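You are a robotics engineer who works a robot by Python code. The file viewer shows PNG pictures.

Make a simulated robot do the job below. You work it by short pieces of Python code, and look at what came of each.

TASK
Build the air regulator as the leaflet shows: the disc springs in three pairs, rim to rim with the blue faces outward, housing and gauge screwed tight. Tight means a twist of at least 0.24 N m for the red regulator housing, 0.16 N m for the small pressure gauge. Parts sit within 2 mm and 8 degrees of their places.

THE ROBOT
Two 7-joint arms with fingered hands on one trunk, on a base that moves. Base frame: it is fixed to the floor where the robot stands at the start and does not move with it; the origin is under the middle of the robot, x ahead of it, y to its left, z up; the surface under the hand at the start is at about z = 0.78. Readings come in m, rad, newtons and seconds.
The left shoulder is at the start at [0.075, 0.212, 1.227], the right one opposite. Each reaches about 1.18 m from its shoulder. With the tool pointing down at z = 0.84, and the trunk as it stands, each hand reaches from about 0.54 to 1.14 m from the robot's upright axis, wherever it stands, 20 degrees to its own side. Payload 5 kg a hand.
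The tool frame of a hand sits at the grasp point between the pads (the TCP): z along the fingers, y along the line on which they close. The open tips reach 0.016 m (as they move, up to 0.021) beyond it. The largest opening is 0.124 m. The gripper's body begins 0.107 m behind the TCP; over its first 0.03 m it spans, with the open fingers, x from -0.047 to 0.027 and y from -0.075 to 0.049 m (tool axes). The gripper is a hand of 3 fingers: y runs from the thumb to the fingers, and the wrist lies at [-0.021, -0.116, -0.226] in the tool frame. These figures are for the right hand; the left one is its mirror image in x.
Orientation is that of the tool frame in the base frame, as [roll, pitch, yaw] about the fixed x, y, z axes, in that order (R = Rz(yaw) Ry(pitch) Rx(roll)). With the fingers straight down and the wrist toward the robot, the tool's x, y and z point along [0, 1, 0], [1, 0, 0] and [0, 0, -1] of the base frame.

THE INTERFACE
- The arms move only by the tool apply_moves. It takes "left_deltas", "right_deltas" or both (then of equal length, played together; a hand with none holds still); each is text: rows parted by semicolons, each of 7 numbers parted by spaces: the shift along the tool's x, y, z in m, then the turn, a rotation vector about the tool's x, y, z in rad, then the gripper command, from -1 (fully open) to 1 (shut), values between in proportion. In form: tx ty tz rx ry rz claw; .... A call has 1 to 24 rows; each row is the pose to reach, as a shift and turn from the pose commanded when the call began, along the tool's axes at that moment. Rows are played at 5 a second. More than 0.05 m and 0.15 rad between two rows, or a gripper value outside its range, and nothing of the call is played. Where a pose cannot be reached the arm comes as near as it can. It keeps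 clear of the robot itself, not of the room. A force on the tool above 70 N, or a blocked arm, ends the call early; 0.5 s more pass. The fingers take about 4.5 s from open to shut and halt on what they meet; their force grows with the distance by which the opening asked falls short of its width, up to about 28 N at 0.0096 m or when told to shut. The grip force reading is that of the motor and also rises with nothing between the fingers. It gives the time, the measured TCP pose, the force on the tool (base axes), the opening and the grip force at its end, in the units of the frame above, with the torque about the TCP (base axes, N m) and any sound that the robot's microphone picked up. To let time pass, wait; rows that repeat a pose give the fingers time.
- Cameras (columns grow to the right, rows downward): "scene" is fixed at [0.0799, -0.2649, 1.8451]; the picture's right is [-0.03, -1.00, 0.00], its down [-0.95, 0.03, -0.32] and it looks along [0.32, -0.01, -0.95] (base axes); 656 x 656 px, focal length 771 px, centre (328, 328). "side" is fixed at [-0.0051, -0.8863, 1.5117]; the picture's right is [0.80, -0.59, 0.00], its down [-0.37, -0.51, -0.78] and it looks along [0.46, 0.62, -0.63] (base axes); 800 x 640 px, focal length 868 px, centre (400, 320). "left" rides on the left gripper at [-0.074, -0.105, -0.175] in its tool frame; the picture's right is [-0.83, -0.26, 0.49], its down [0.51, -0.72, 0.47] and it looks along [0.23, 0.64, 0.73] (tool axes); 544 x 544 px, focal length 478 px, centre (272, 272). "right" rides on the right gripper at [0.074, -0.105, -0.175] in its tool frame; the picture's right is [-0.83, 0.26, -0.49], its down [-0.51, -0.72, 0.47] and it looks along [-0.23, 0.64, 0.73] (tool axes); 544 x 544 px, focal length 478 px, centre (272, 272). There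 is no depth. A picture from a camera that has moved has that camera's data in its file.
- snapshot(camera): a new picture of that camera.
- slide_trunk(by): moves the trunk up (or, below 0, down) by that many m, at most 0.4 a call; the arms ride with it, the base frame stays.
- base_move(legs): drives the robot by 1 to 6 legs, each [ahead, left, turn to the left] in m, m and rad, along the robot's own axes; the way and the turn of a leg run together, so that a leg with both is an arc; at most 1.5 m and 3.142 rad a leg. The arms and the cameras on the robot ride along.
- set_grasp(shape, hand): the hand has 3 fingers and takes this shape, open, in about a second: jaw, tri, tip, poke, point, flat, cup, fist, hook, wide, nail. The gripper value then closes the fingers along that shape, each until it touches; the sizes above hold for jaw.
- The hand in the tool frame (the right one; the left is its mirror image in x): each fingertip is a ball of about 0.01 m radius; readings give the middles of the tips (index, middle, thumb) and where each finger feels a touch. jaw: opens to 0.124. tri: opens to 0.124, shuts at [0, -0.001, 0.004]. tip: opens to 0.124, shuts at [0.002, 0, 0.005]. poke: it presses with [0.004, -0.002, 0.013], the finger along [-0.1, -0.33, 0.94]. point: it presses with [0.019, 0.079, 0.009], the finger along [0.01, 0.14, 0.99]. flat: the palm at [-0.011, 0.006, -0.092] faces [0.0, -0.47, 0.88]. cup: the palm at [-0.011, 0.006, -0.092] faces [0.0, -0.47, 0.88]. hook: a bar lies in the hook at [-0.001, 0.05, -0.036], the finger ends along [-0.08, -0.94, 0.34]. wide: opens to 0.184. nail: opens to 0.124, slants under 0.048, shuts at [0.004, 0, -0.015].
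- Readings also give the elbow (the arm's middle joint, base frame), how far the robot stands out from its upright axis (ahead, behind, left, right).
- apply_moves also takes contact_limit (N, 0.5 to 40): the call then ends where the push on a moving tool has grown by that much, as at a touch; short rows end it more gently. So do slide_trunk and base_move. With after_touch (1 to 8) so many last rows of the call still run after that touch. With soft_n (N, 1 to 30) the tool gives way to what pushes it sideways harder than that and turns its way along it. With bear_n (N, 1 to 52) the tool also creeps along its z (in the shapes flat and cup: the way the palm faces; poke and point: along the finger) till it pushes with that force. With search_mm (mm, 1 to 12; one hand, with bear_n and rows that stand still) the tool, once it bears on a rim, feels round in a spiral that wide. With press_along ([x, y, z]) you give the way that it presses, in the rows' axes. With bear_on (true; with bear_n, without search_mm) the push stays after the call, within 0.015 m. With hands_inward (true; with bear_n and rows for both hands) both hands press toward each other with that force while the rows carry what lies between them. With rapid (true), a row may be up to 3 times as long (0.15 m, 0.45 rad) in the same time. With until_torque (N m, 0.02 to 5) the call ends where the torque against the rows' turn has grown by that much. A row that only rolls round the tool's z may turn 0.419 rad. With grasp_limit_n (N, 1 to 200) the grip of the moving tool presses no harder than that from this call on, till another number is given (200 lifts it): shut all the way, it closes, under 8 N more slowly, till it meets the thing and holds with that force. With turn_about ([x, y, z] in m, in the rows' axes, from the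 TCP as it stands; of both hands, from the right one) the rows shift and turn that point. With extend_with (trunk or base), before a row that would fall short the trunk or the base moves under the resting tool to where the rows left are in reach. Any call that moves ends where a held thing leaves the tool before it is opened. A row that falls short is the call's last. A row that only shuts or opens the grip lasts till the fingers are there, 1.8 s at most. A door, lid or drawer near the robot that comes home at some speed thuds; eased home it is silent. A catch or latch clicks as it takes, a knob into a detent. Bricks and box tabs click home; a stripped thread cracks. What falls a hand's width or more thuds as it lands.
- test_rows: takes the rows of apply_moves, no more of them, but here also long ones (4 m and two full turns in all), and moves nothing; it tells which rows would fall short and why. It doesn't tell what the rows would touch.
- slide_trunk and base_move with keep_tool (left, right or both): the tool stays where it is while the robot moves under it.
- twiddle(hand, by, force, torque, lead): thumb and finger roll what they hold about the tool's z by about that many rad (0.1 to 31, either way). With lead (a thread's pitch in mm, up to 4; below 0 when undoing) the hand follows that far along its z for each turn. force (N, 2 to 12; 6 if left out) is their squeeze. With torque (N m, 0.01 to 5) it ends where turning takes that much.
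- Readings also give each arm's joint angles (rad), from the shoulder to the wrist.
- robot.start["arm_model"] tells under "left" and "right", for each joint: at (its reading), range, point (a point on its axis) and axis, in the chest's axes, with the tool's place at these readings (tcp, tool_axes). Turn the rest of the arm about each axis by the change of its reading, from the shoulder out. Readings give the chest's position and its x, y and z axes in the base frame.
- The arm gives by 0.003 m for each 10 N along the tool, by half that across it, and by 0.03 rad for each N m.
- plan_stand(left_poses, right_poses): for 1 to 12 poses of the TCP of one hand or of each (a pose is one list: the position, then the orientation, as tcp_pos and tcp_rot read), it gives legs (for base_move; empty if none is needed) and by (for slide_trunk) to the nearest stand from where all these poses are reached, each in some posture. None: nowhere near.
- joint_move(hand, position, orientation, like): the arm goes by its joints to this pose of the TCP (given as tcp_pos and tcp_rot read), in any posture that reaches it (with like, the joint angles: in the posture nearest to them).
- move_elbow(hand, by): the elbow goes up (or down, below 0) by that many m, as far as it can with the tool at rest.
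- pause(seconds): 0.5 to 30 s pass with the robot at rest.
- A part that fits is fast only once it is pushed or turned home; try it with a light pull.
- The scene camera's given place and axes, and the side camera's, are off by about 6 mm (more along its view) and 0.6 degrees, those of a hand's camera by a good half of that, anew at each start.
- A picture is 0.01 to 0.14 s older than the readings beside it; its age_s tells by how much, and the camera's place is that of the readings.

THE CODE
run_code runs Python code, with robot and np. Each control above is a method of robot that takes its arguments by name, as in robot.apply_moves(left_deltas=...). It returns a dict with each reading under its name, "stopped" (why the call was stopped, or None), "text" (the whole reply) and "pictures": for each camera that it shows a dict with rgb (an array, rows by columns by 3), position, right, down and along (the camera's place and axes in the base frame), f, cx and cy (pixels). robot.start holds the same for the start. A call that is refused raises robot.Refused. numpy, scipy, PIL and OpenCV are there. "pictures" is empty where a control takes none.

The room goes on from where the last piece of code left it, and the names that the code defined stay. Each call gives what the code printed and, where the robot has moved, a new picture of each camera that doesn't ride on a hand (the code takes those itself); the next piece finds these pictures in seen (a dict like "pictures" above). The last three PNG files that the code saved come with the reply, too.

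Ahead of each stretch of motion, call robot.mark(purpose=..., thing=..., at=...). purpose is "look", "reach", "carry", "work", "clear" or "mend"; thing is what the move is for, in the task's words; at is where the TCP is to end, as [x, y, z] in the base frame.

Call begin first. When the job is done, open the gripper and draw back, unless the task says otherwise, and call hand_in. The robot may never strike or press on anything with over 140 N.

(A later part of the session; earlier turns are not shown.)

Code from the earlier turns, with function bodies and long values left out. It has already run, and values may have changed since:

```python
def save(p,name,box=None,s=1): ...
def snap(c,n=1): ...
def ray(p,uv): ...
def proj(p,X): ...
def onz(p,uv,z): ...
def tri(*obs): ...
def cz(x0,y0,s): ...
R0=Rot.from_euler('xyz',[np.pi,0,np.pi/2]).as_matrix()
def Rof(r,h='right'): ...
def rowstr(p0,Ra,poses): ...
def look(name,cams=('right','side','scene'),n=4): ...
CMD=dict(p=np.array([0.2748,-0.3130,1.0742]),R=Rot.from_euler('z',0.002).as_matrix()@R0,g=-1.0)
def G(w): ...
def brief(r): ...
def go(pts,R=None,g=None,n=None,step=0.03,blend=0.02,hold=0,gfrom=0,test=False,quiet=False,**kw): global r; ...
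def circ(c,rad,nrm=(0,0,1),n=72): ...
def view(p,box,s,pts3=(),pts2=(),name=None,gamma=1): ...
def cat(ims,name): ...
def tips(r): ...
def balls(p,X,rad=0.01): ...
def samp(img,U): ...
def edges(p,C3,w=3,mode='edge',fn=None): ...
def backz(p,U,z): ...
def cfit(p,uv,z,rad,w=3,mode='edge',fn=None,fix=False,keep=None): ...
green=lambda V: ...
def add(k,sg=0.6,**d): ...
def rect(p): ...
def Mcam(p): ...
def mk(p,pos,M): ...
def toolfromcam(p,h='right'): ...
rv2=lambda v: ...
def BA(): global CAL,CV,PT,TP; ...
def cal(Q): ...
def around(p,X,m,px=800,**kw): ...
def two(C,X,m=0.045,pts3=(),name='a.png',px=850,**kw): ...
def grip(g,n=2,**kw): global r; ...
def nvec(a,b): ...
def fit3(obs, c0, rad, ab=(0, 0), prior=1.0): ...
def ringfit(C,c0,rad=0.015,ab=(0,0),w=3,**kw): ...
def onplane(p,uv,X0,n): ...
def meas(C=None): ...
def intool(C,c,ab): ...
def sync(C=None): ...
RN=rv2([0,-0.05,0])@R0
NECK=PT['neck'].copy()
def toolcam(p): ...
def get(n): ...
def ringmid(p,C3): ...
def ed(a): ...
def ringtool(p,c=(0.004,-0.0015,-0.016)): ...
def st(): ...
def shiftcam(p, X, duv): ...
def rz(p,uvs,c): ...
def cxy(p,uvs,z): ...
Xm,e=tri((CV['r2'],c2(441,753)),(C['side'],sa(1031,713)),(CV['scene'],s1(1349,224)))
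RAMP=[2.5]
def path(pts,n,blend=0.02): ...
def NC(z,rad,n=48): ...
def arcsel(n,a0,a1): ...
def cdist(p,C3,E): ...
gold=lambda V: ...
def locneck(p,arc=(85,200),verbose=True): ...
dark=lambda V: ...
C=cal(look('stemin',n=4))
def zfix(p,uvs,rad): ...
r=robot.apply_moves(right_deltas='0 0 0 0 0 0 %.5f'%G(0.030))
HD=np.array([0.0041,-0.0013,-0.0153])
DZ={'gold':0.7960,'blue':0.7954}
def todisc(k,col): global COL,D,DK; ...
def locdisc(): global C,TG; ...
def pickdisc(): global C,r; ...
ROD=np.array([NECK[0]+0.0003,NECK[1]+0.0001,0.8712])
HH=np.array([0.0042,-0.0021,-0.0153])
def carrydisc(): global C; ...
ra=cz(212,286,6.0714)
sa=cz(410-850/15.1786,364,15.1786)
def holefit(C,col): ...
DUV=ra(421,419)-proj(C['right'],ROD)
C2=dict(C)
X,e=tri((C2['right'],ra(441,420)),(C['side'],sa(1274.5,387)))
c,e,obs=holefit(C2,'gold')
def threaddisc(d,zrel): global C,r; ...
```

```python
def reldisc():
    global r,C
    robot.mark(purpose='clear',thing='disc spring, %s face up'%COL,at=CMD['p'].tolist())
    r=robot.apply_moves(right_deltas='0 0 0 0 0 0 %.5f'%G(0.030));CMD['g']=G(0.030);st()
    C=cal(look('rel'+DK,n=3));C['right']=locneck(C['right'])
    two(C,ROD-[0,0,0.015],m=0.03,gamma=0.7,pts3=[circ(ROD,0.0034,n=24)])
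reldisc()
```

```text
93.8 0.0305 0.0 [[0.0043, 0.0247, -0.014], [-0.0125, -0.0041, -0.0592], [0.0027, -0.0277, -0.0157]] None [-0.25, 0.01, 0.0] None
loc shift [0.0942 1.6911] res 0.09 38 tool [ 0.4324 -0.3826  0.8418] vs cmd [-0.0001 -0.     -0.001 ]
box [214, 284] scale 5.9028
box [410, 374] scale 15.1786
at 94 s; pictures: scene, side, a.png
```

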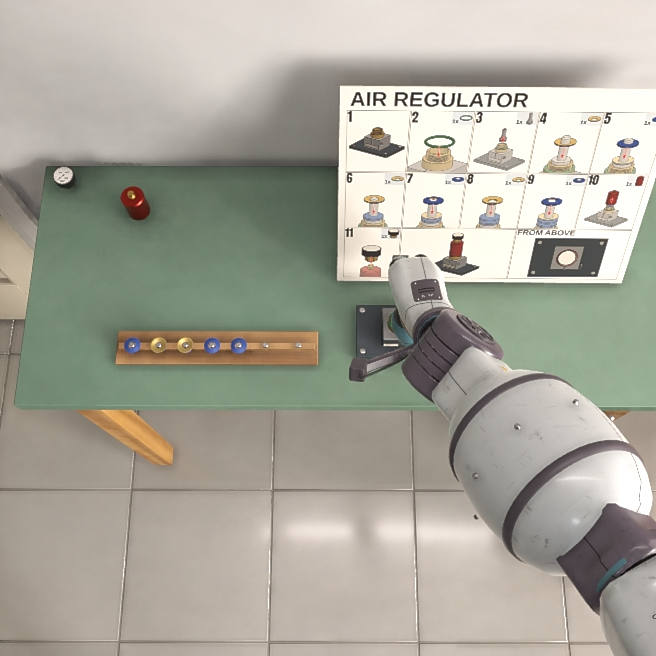

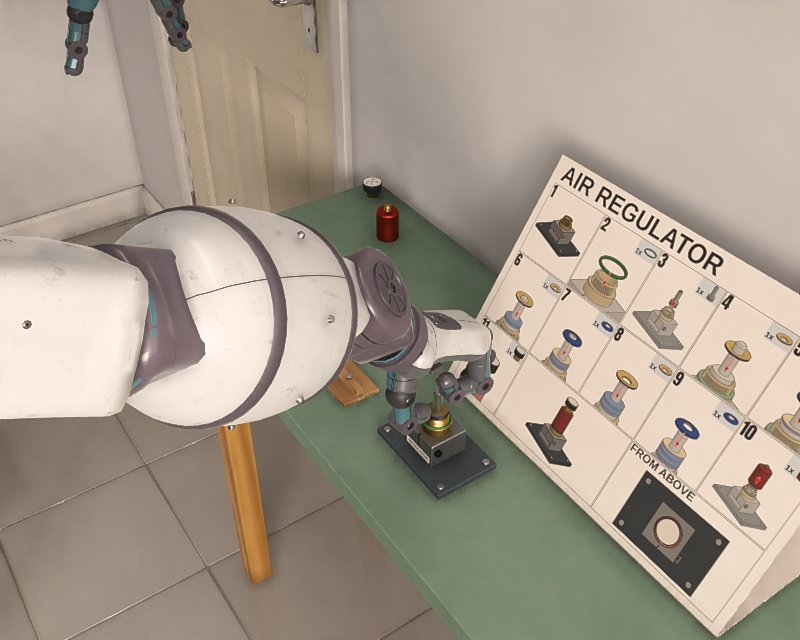

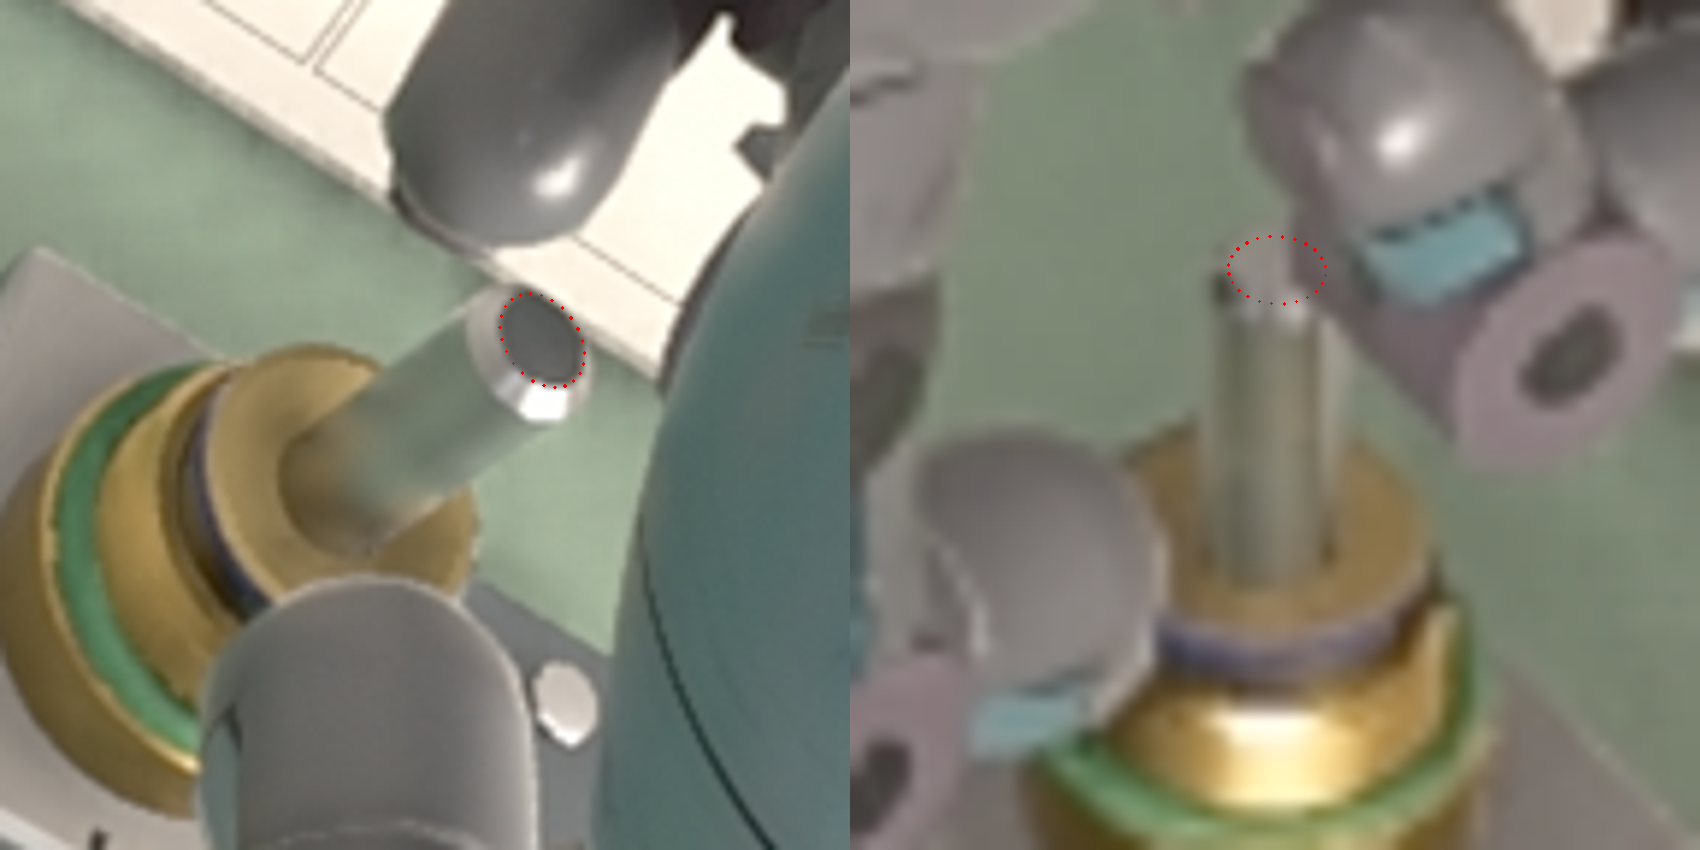

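```python
todisc('d4','blue');locdisc()
```

```text
cmd [ 0.4142 -0.1545  0.7832] meas-cmd [ 0.0001 -0.0009  0.    ]
97.0 0.03 0.0 [[0.0043, 0.0247, -0.014], [-0.0132, -0.0054, -0.0574], [0.0019, -0.0257, -0.0159]] None None None
rad 0.011527574263082308 0.052612303154748324 tool [ 0.414  -0.1546  0.7833] [ 0.4142 -0.1547  0.7832] read [0.4143, -0.1554, 0.7832] cmd [ 0.4142 -0.1545  0.7832] move [ 0.0002  0.0003 -0.003 ]
box [201, 273] scale 5.1829
box [286, 312] scale 15.1786
at 97 s; pictures: scene, side, a.png
```

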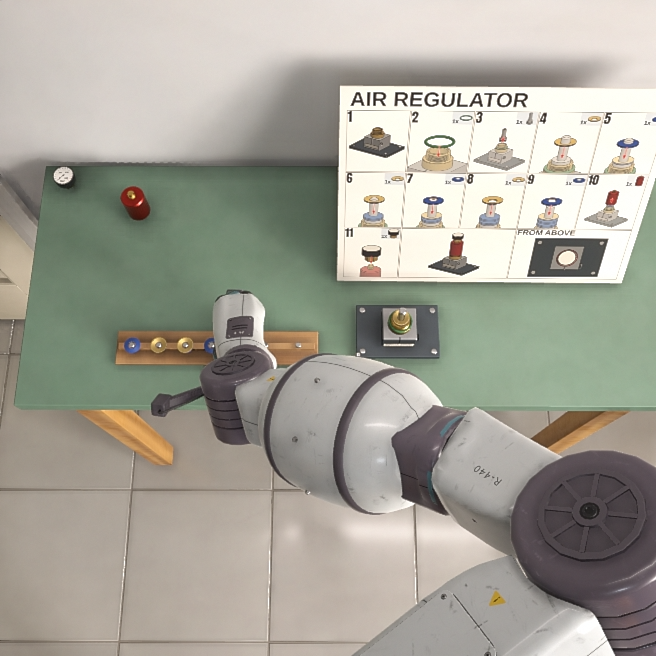

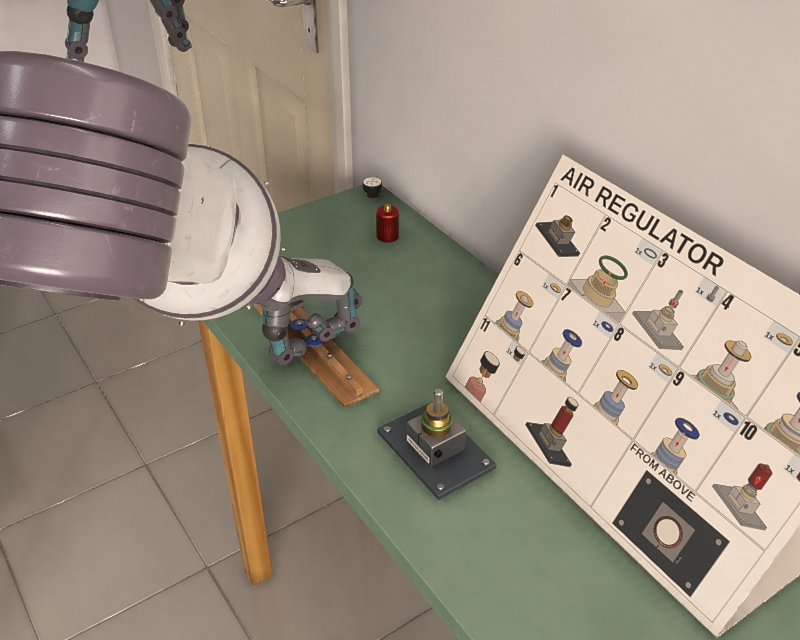

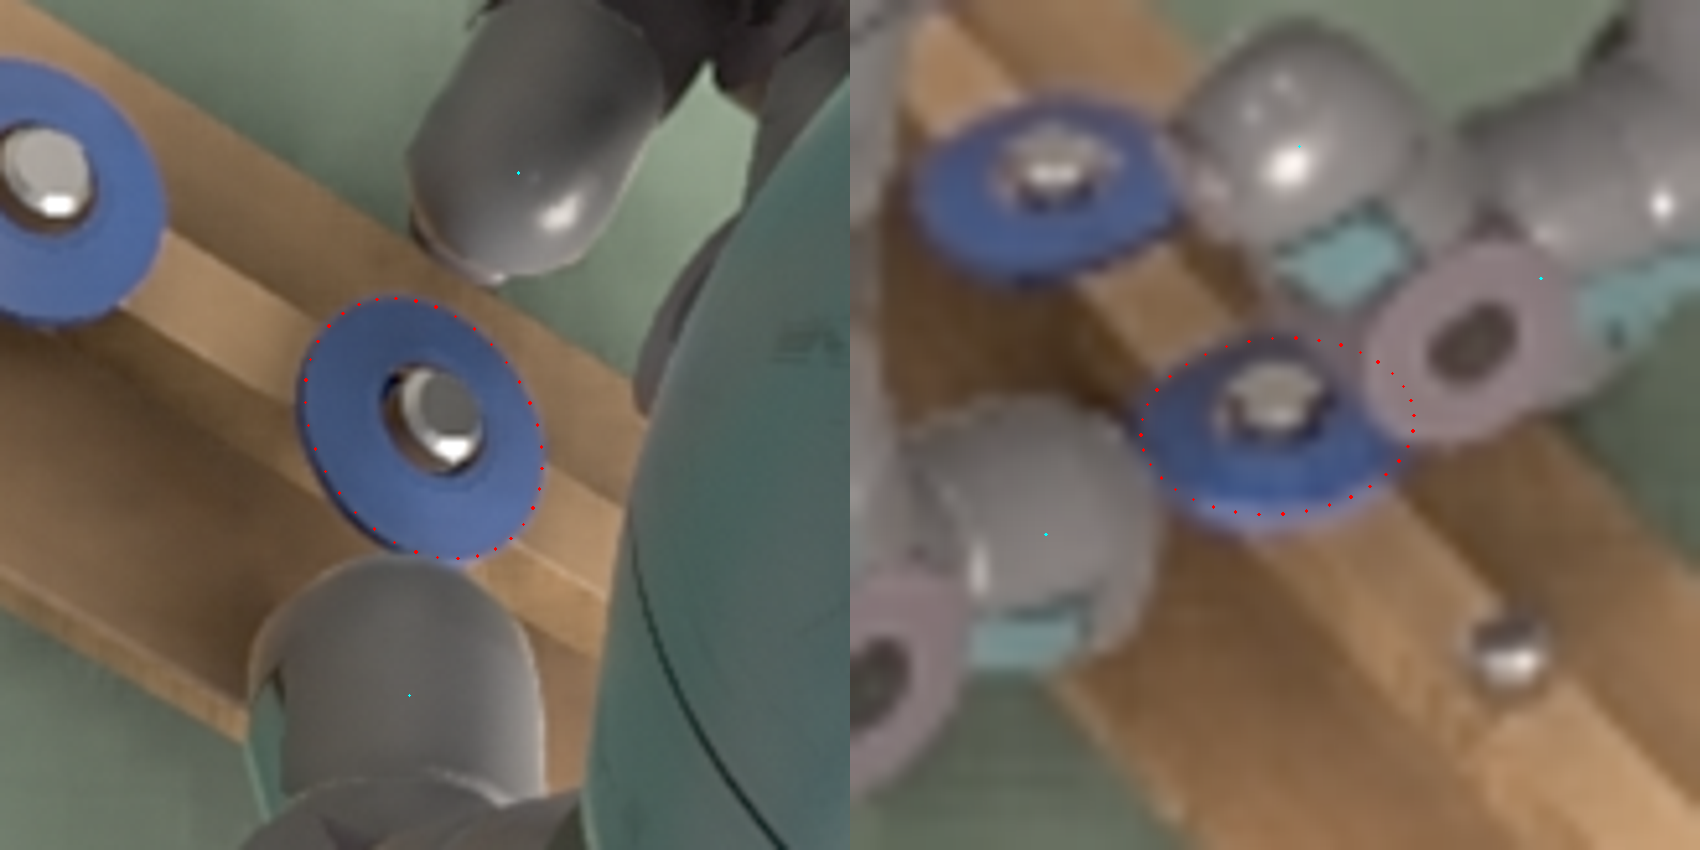

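```python
pickdisc()
```

```text
cmd [ 0.4143 -0.1542  0.7802] meas-cmd [ 0.0003 -0.0004 -0.0002]
99.1 0.0186 5.8 [[0.0043, 0.0173, -0.015], [-0.0131, -0.0049, -0.0626], [0.0031, -0.0219, -0.0165]] [[0.0049, 0.0095, -0.0149], None, [0.0037, -0.0151, -0.0138]] [-0.1, 0.06, 1.03] None
box [205, 268] scale 5.0595
box [286, 312] scale 15.1786
at 99 s; pictures: scene, side, a.png
```

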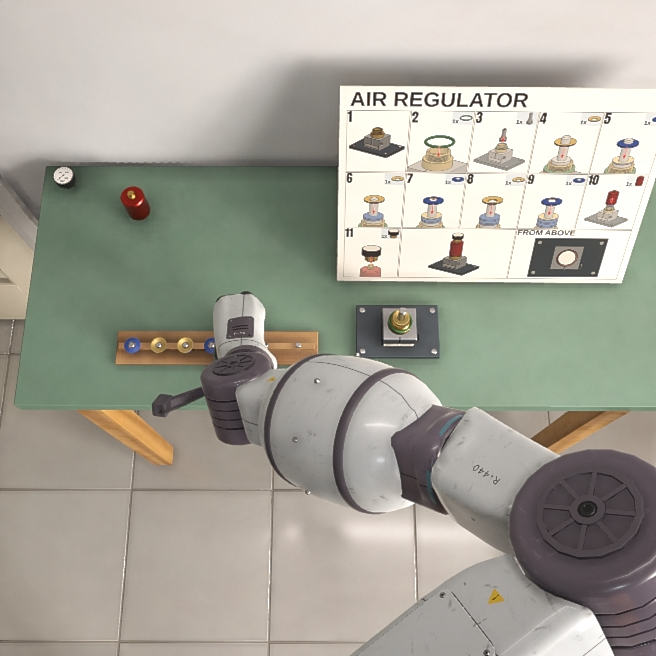

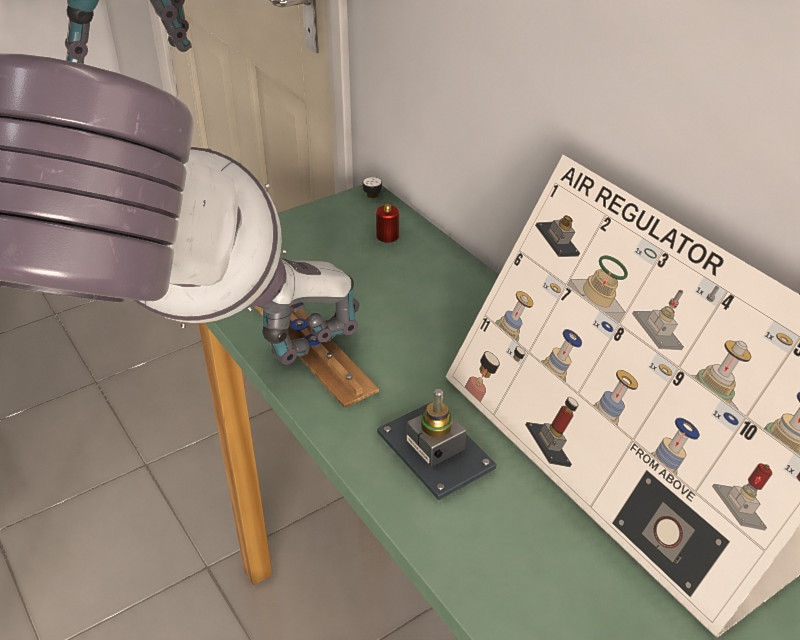

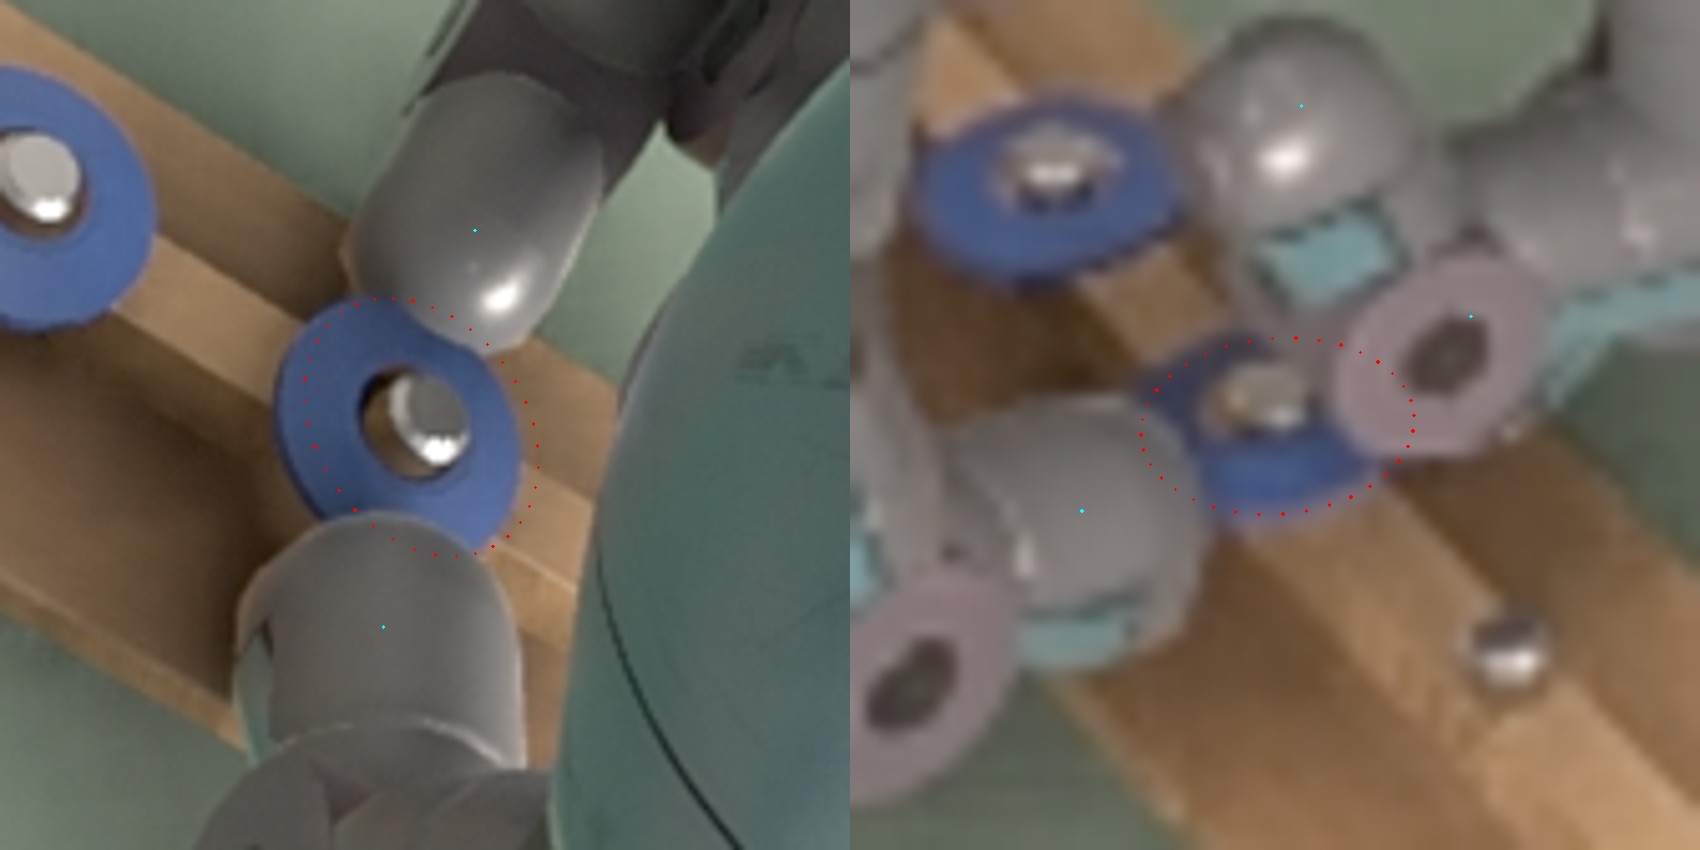

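```python
carrydisc()
```

```text
STOPPED stopped in row 6 (right hand): the held thing left the tool; the commanded pose is now the measured one
cmd [ 0.4153 -0.1622  0.8152] meas-cmd [-0.0004  0.0045 -0.0092]
100.5 0.0031 0.0 [[0.0056, 0.0088, -0.0139], [-0.012, -0.004, -0.0579], [0.0038, -0.0137, -0.0161]] None None stopped in row 6 (right hand): the held thing left the tool; the commanded pose is now the measured one
box [143, 231] scale 3.1716
box [271, 288] scale 8.8542
at 101 s; pictures: scene, side, a.png
```

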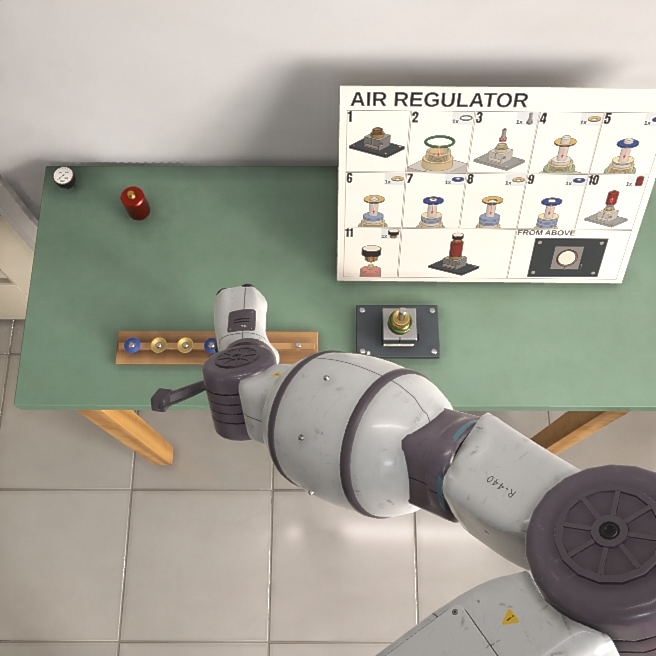

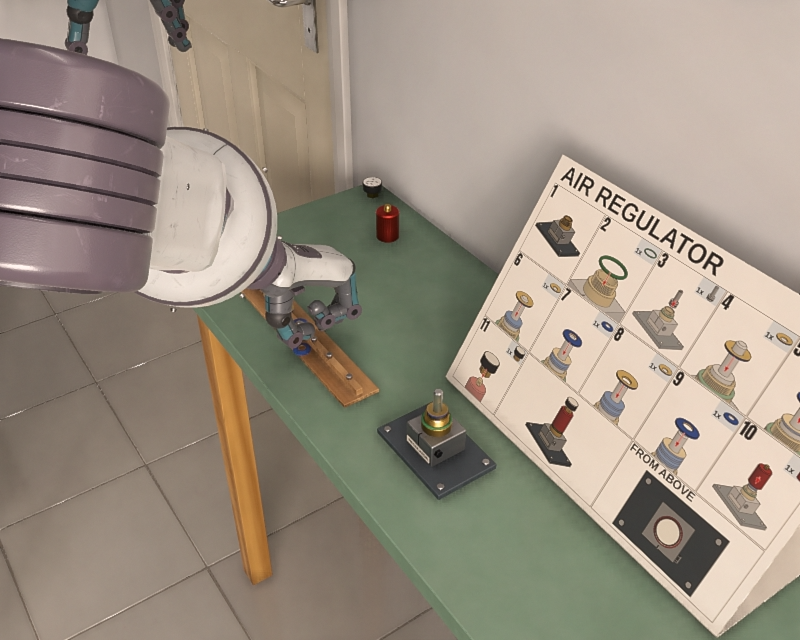

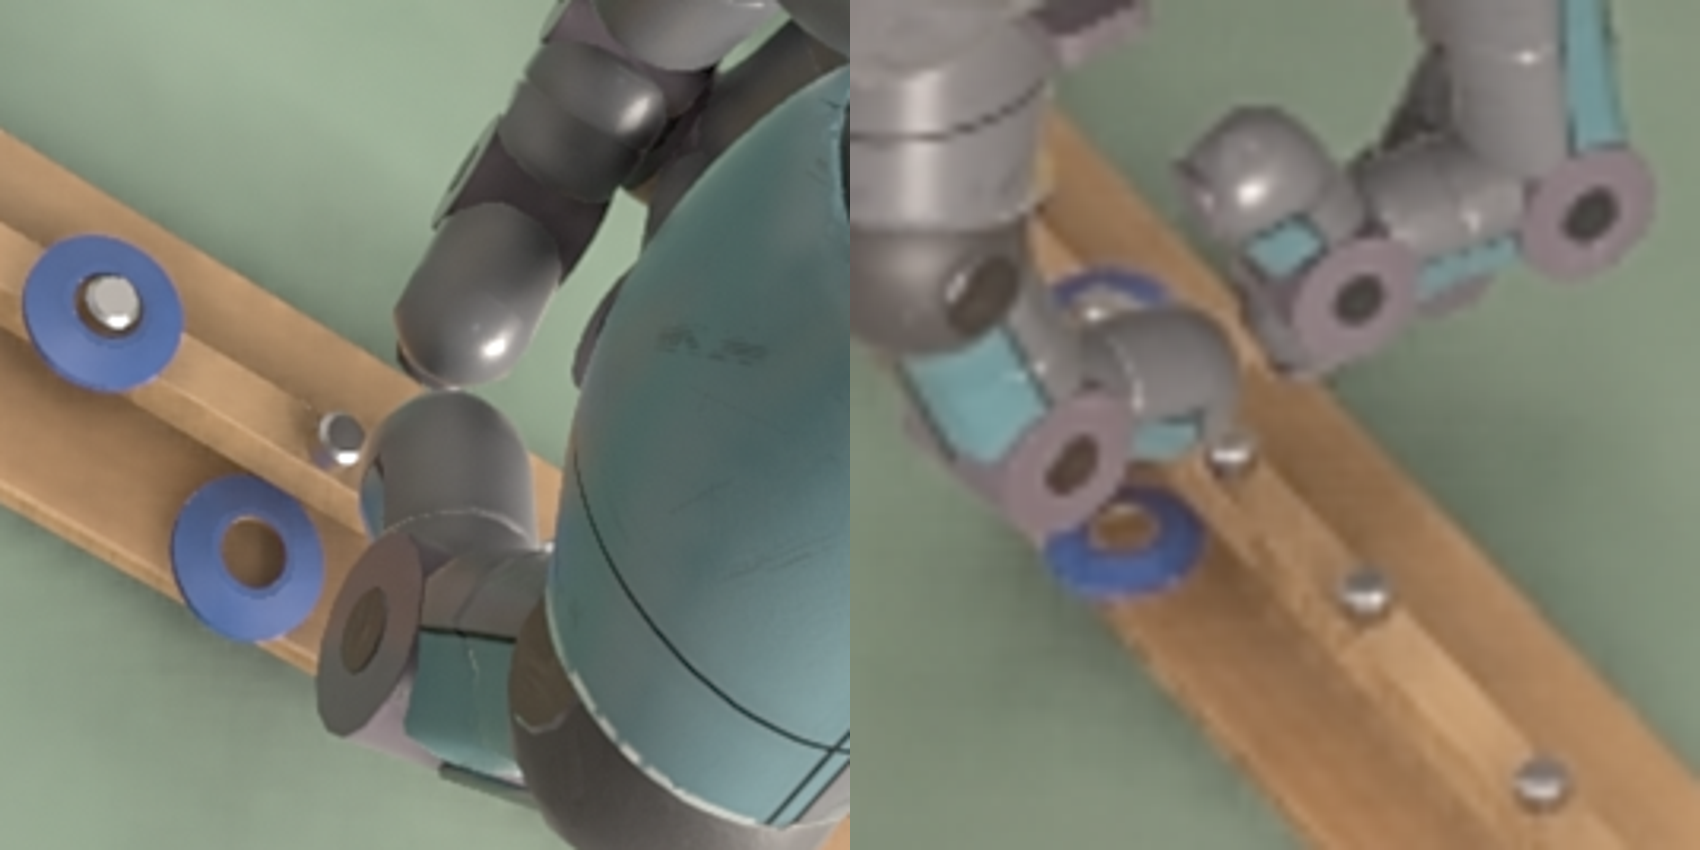

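```python
C=cal(look('dropd4',n=4));p=C['right']
c,rad,E,res=cfit(p,proj(p,PT['d3']),PT['d3'][2],0.0114,w=5);p=shiftcam(p,PT['d3'],proj(p,c)-proj(p,PT['d3']));C['right']=p;print(p['tool'][0],CMD['p'])
ra=cz(143,231,3.1716)
c,rad,E,res=cfit(p,ra(247,558),0.7857,0.0114,w=4);print(c,rad,res)
c2_,rad,E,res=cfit(C['side'],(271+(1126-850)/8.8542,288+542/8.8542),0.7857,0.0114,w=2);print(c2_,rad,res)
DF,e=tri((p,proj(p,c)),(C['side'],proj(C['side'],c2_)));print(DF,e)
print('rail foot',onz(p,ra(160,422),0.785),onz(p,ra(340,522),0.785),'tray edge',onz(p,ra(120,555),0.785),onz(p,ra(300,657),0.785))
RY=rv2([0,0,np.radians(88)])@rv2([0,-0.025,0])@R0
T=np.array([DF[0],DF[1],0.7855])-RY@np.array([0.004,-0.0005,-0.005])
go([CMD['p']+[0,0,0.02],T+[0,0,0.025],T],R=RY,test=True)
go([CMD['p']+[0,0,0.02],T+[0,0,0.025],T],R=rv2([0,0,-np.radians(92)])@R0,test=True)
```

```text
[ 0.4146 -0.1593  0.8067] [ 0.4144 -0.1584  0.8062]
[ 0.3955 -0.147   0.7857] 0.01182145365395331 0.11772967407576787
[ 0.395  -0.1476  0.7857] 0.01129310164145419 0.4457729853888856
[ 0.3955 -0.1471  0.7853] [array([-0.2,  0.4]), array([ 0.1, -0.1])]
rail foot [ 0.4079 -0.1279  0.785 ] [ 0.4074 -0.1588  0.785 ] tray edge [ 0.3874 -0.1299  0.785 ] [ 0.3861 -0.159   0.785 ]
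every row is in reach
right fingertips at the last pose, as now bent (base frame): [[0.394, -0.138, 0.795], [0.411, -0.153, 0.838], [0.396, -0.161, 0.796]]
every row is in reach
right fingertips at the last pose, as now bent (base frame): [[0.405, -0.156, 0.795], [0.388, -0.142, 0.838], [0.403, -0.133, 0.797]]
at 101 s; pictures: scene, side
```

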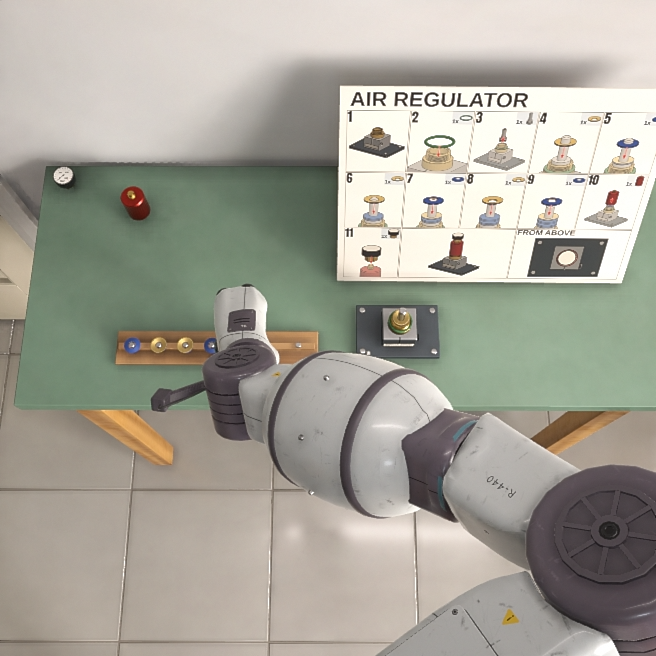

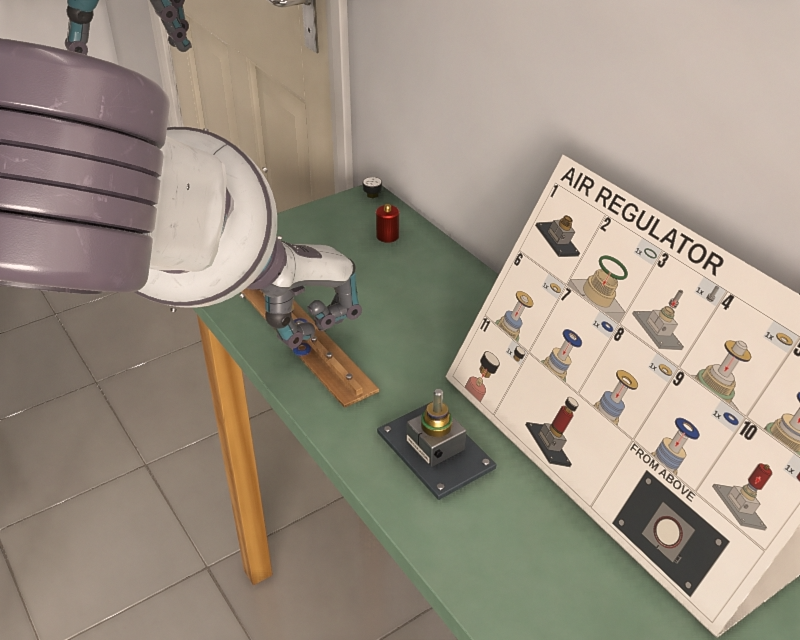

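```python
DZ['blue']=0.7959
D=PT['d3'].copy();COL='blue';DK='d3'
CMD['p']=np.array([0.4145,-0.1590,0.8065])
T=np.array([D[0],D[1],DZ[COL]+0.003])-RN@HD
robot.mark(purpose='reach',thing='disc spring, blue face up',at=(T-[0,0,0.003]).tolist())
go([T+[0,-0.003,0.024],T],R=RN,g=G(0.030),n=9,blend=0.01,quiet=True);st();locdisc()
```

```text
cmd [ 0.4158 -0.1165  0.7837] meas-cmd [-0.0007  0.0005  0.0003]
102.7 0.0302 0.0 [[0.0038, 0.0242, -0.0133], [-0.0124, -0.004, -0.0571], [0.0023, -0.0261, -0.0161]] None None None
rad 0.011533884861667624 0.06001013704199764 tool [ 0.4159 -0.117   0.7832] [ 0.4155 -0.1167  0.7837] read [0.4151, -0.116, 0.784] cmd [ 0.4158 -0.1165  0.7837] move [ 0.0003  0.0003 -0.003 ]
box [200, 273] scale 5.1829
box [273, 297] scale 15.7407
at 103 s; pictures: scene, side, a.png
```

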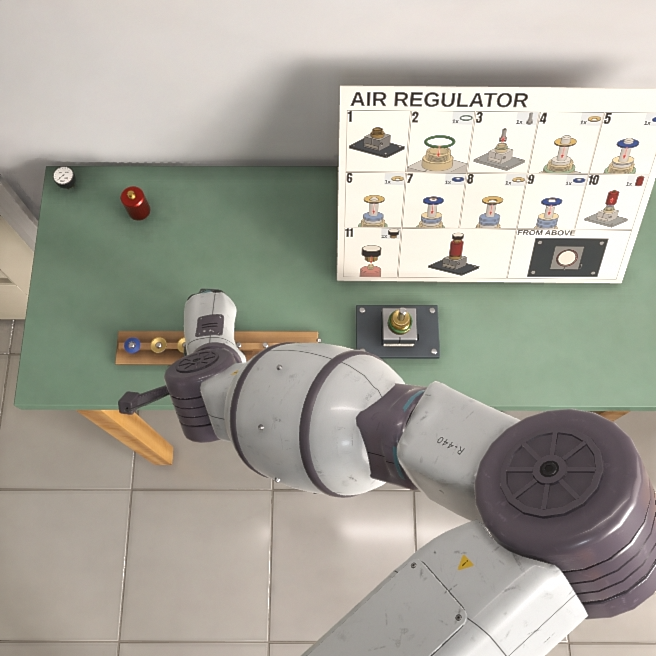

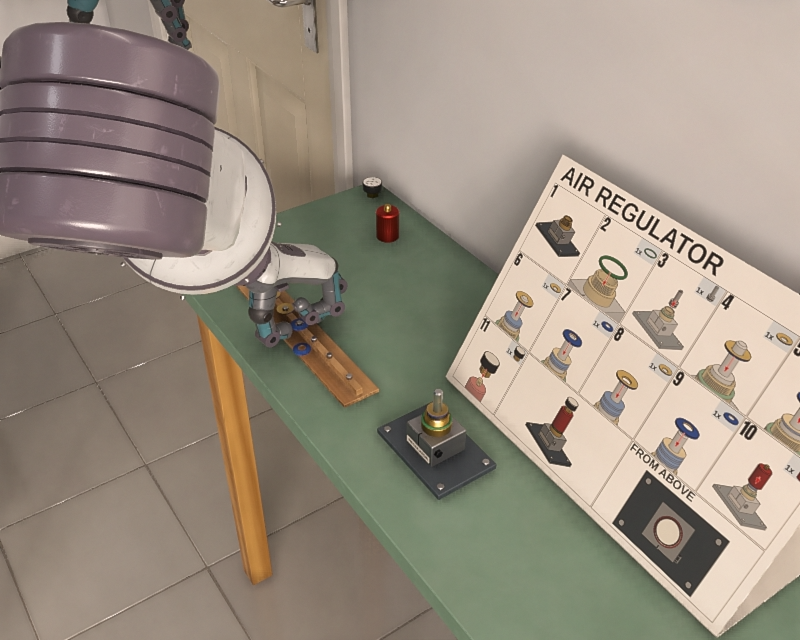

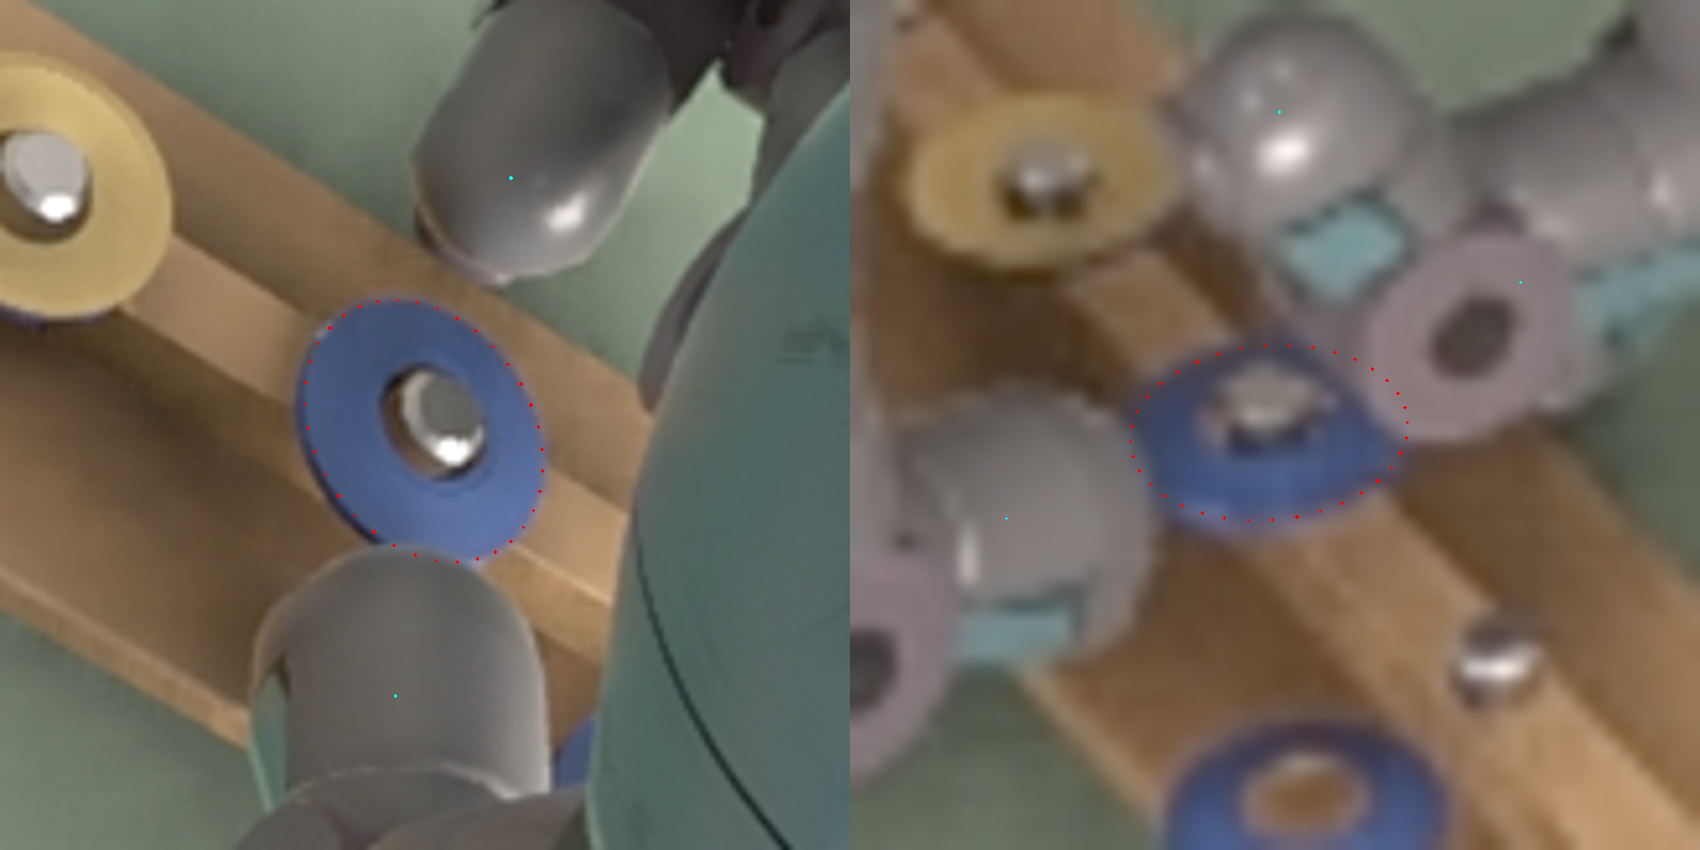

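```python
HDn=np.array([0.0038,-0.0019,-0.0153]);TG=TG+RN@(HD-HDn);HD=HDn
def pickdisc():
    global r,C
    go([TG],n=2,quiet=True);print(r['right_ft_force']);ims=[snap('right')]
    r=robot.apply_moves(right_deltas='0 0 0 0 0 0 1',grasp_limit_n=5);CMD['g']=1;st();ims.append(snap('right'))
    go([TG+[0,0,0.0012]],n=3,quiet=True);st()
    C=cal(look('grip'+DK,n=2));ims.append(C['right'])
    if r['stopped']: sync(C)
    cat([view(q,(235,285,335,415),5,gamma=0.7) for q in ims]+[around(C['side'],D,0.025,600,gamma=0.7)],'a.png')
pickdisc()
```

```text
cmd [ 0.4167 -0.1159  0.7807] meas-cmd [ 0.0001  0.0013 -0.0001]
[0.2, -0.4, 0.3]
104.6 0.0182 5.0 [[0.0047, 0.0169, -0.0148], [-0.0114, -0.0049, -0.0622], [0.0035, -0.0225, -0.0165]] [[0.0032, 0.0105, -0.0158], None, [0.0037, -0.0131, -0.0151]] [-0.27, -0.03, 0.19] None
cmd [ 0.4167 -0.1159  0.7819] meas-cmd [ 0.0006  0.0013 -0.0002]
105.5 0.0173 5.2 [[0.0063, 0.0174, -0.015], [-0.0121, -0.0031, -0.0689], [0.003, -0.021, -0.017]] [[0.0049, 0.01, -0.014], None, [0.0047, -0.0132, -0.0131]] None None
box [281, 305] scale 15.7895
at 106 s; pictures: scene, side
```

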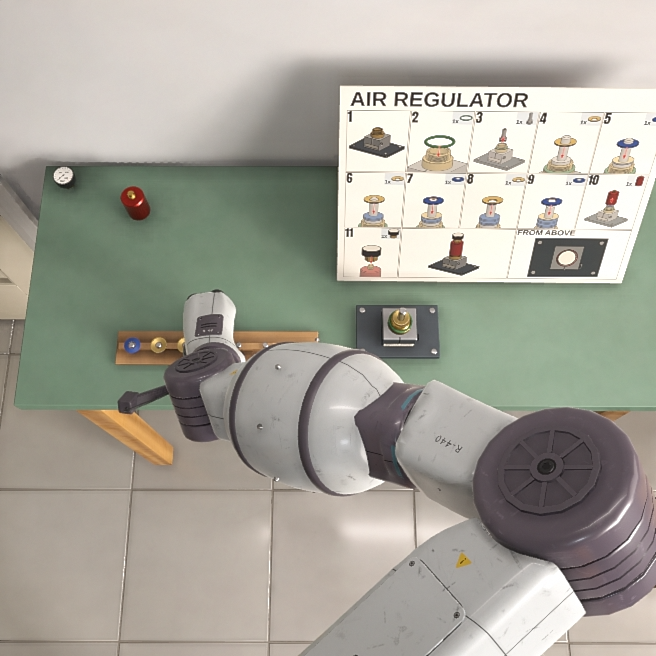

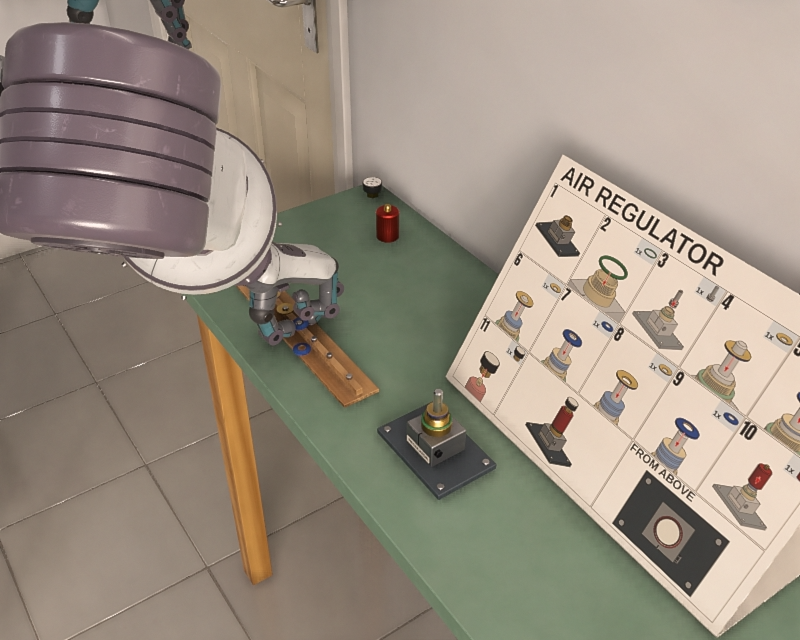

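View /workdir/runs/start0/a.png

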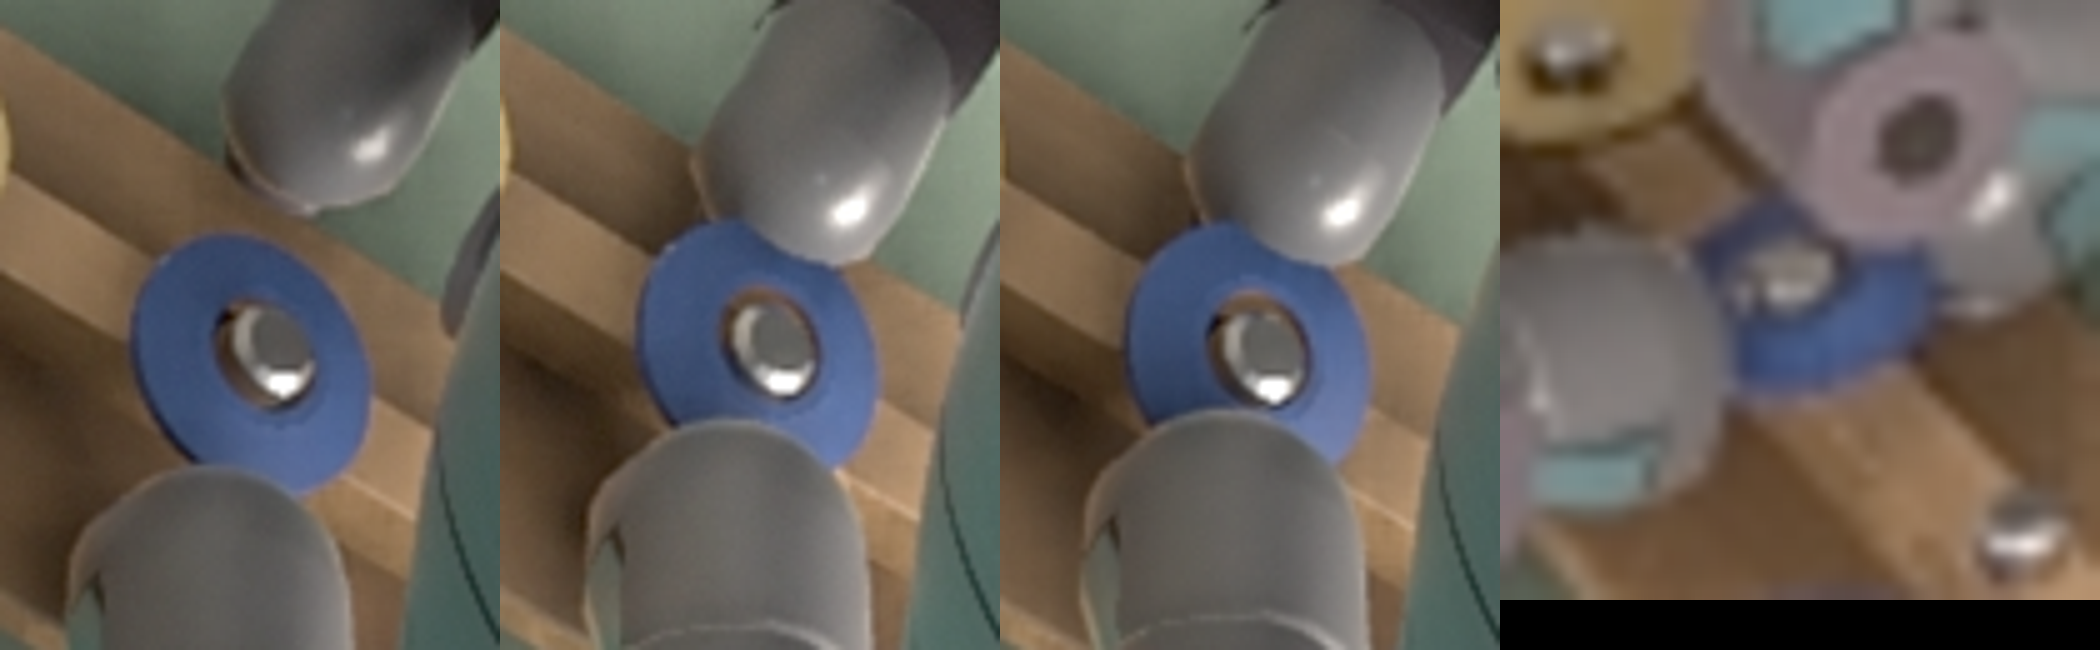

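```python
robot.mark(purpose='mend',thing='disc spring, blue face up',at=TG.tolist())
go([TG+[0,0,0.0005]],g=G(0.029),n=1,hold=3,quiet=True);st()
RB=rv2([0,-0.010,0])@R0
T=TG+RN@HD-RB@HD
go([T+[0,0,0.0005]],R=RB,n=2,quiet=True);st();print(r['right_ft_force'])
r=robot.apply_moves(right_deltas='; '.join(['0 0 0 0 0 0 %.5f'%CMD['g']]*6),bear_n=3);brief(r)
C=cal(look('bear',n=3));print(C['right']['tool'][0],tips(r))
two(C,D,m=0.035,pts3=[circ(D,0.0114,n=36),tips(r)],gamma=0.7)
```

```text
cmd [ 0.4167 -0.1159  0.7812] meas-cmd [0.0005 0.0013 0.0009]
107.4 0.029 0.0 [[0.0043, 0.0247, -0.014], [-0.0118, -0.004, -0.057], [0.0033, -0.0262, -0.0158]] None [0.03, -0.16, -0.12] None
cmd [ 0.4161 -0.1159  0.7811] meas-cmd [0.0007 0.0012 0.0011]
108.2 0.0292 0.0 [[0.0043, 0.0247, -0.014], [-0.0118, -0.004, -0.057], [0.0033, -0.0262, -0.0158]] None None None
[0.0, -0.1, -0.6]
clock: 109.5
right_tcp_pos: [0.4155, -0.1162, 0.7799]
right_tcp_rot: [3.131, -0.006, 1.575]
right_ft_force: [0.8, -0.8, 3.4]
right_mean force: [0.09, -0.28, 2.33]
right_moment: [0.08, -0.09, -0.06]
right_gripper_width: 0.0293
right_gripper_force: 0.1
right_shape: nail
right_fingertips: [[0.0043, 0.0243, -0.0153], [-0.0118, -0.004, -0.057], [0.0033, -0.0262, -0.0158]]
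right_touch: [[0.009, 0.0182, -0.006], -, -]
right_joint angles: [-0.791, 2.197, 0.651, 2.108, 0.469, -0.817, 1.756]
right_elbow: [0.1322, -0.4386, 1.2836]
right joints allow a turn about the tool's z of: [1.745, -6.283]
chest position: [-0.1812, 0.1493, 1.2365]
[ 0.4168 -0.1151  0.7801] [[ 0.4396 -0.1119  0.7955]
 [ 0.4109 -0.1284  0.8368]
 [ 0.3891 -0.1131  0.7954]]
box [206, 275] scale 5.1205
box [273, 297] scale 15.7407
at 110 s; pictures: scene, side, a.png
```

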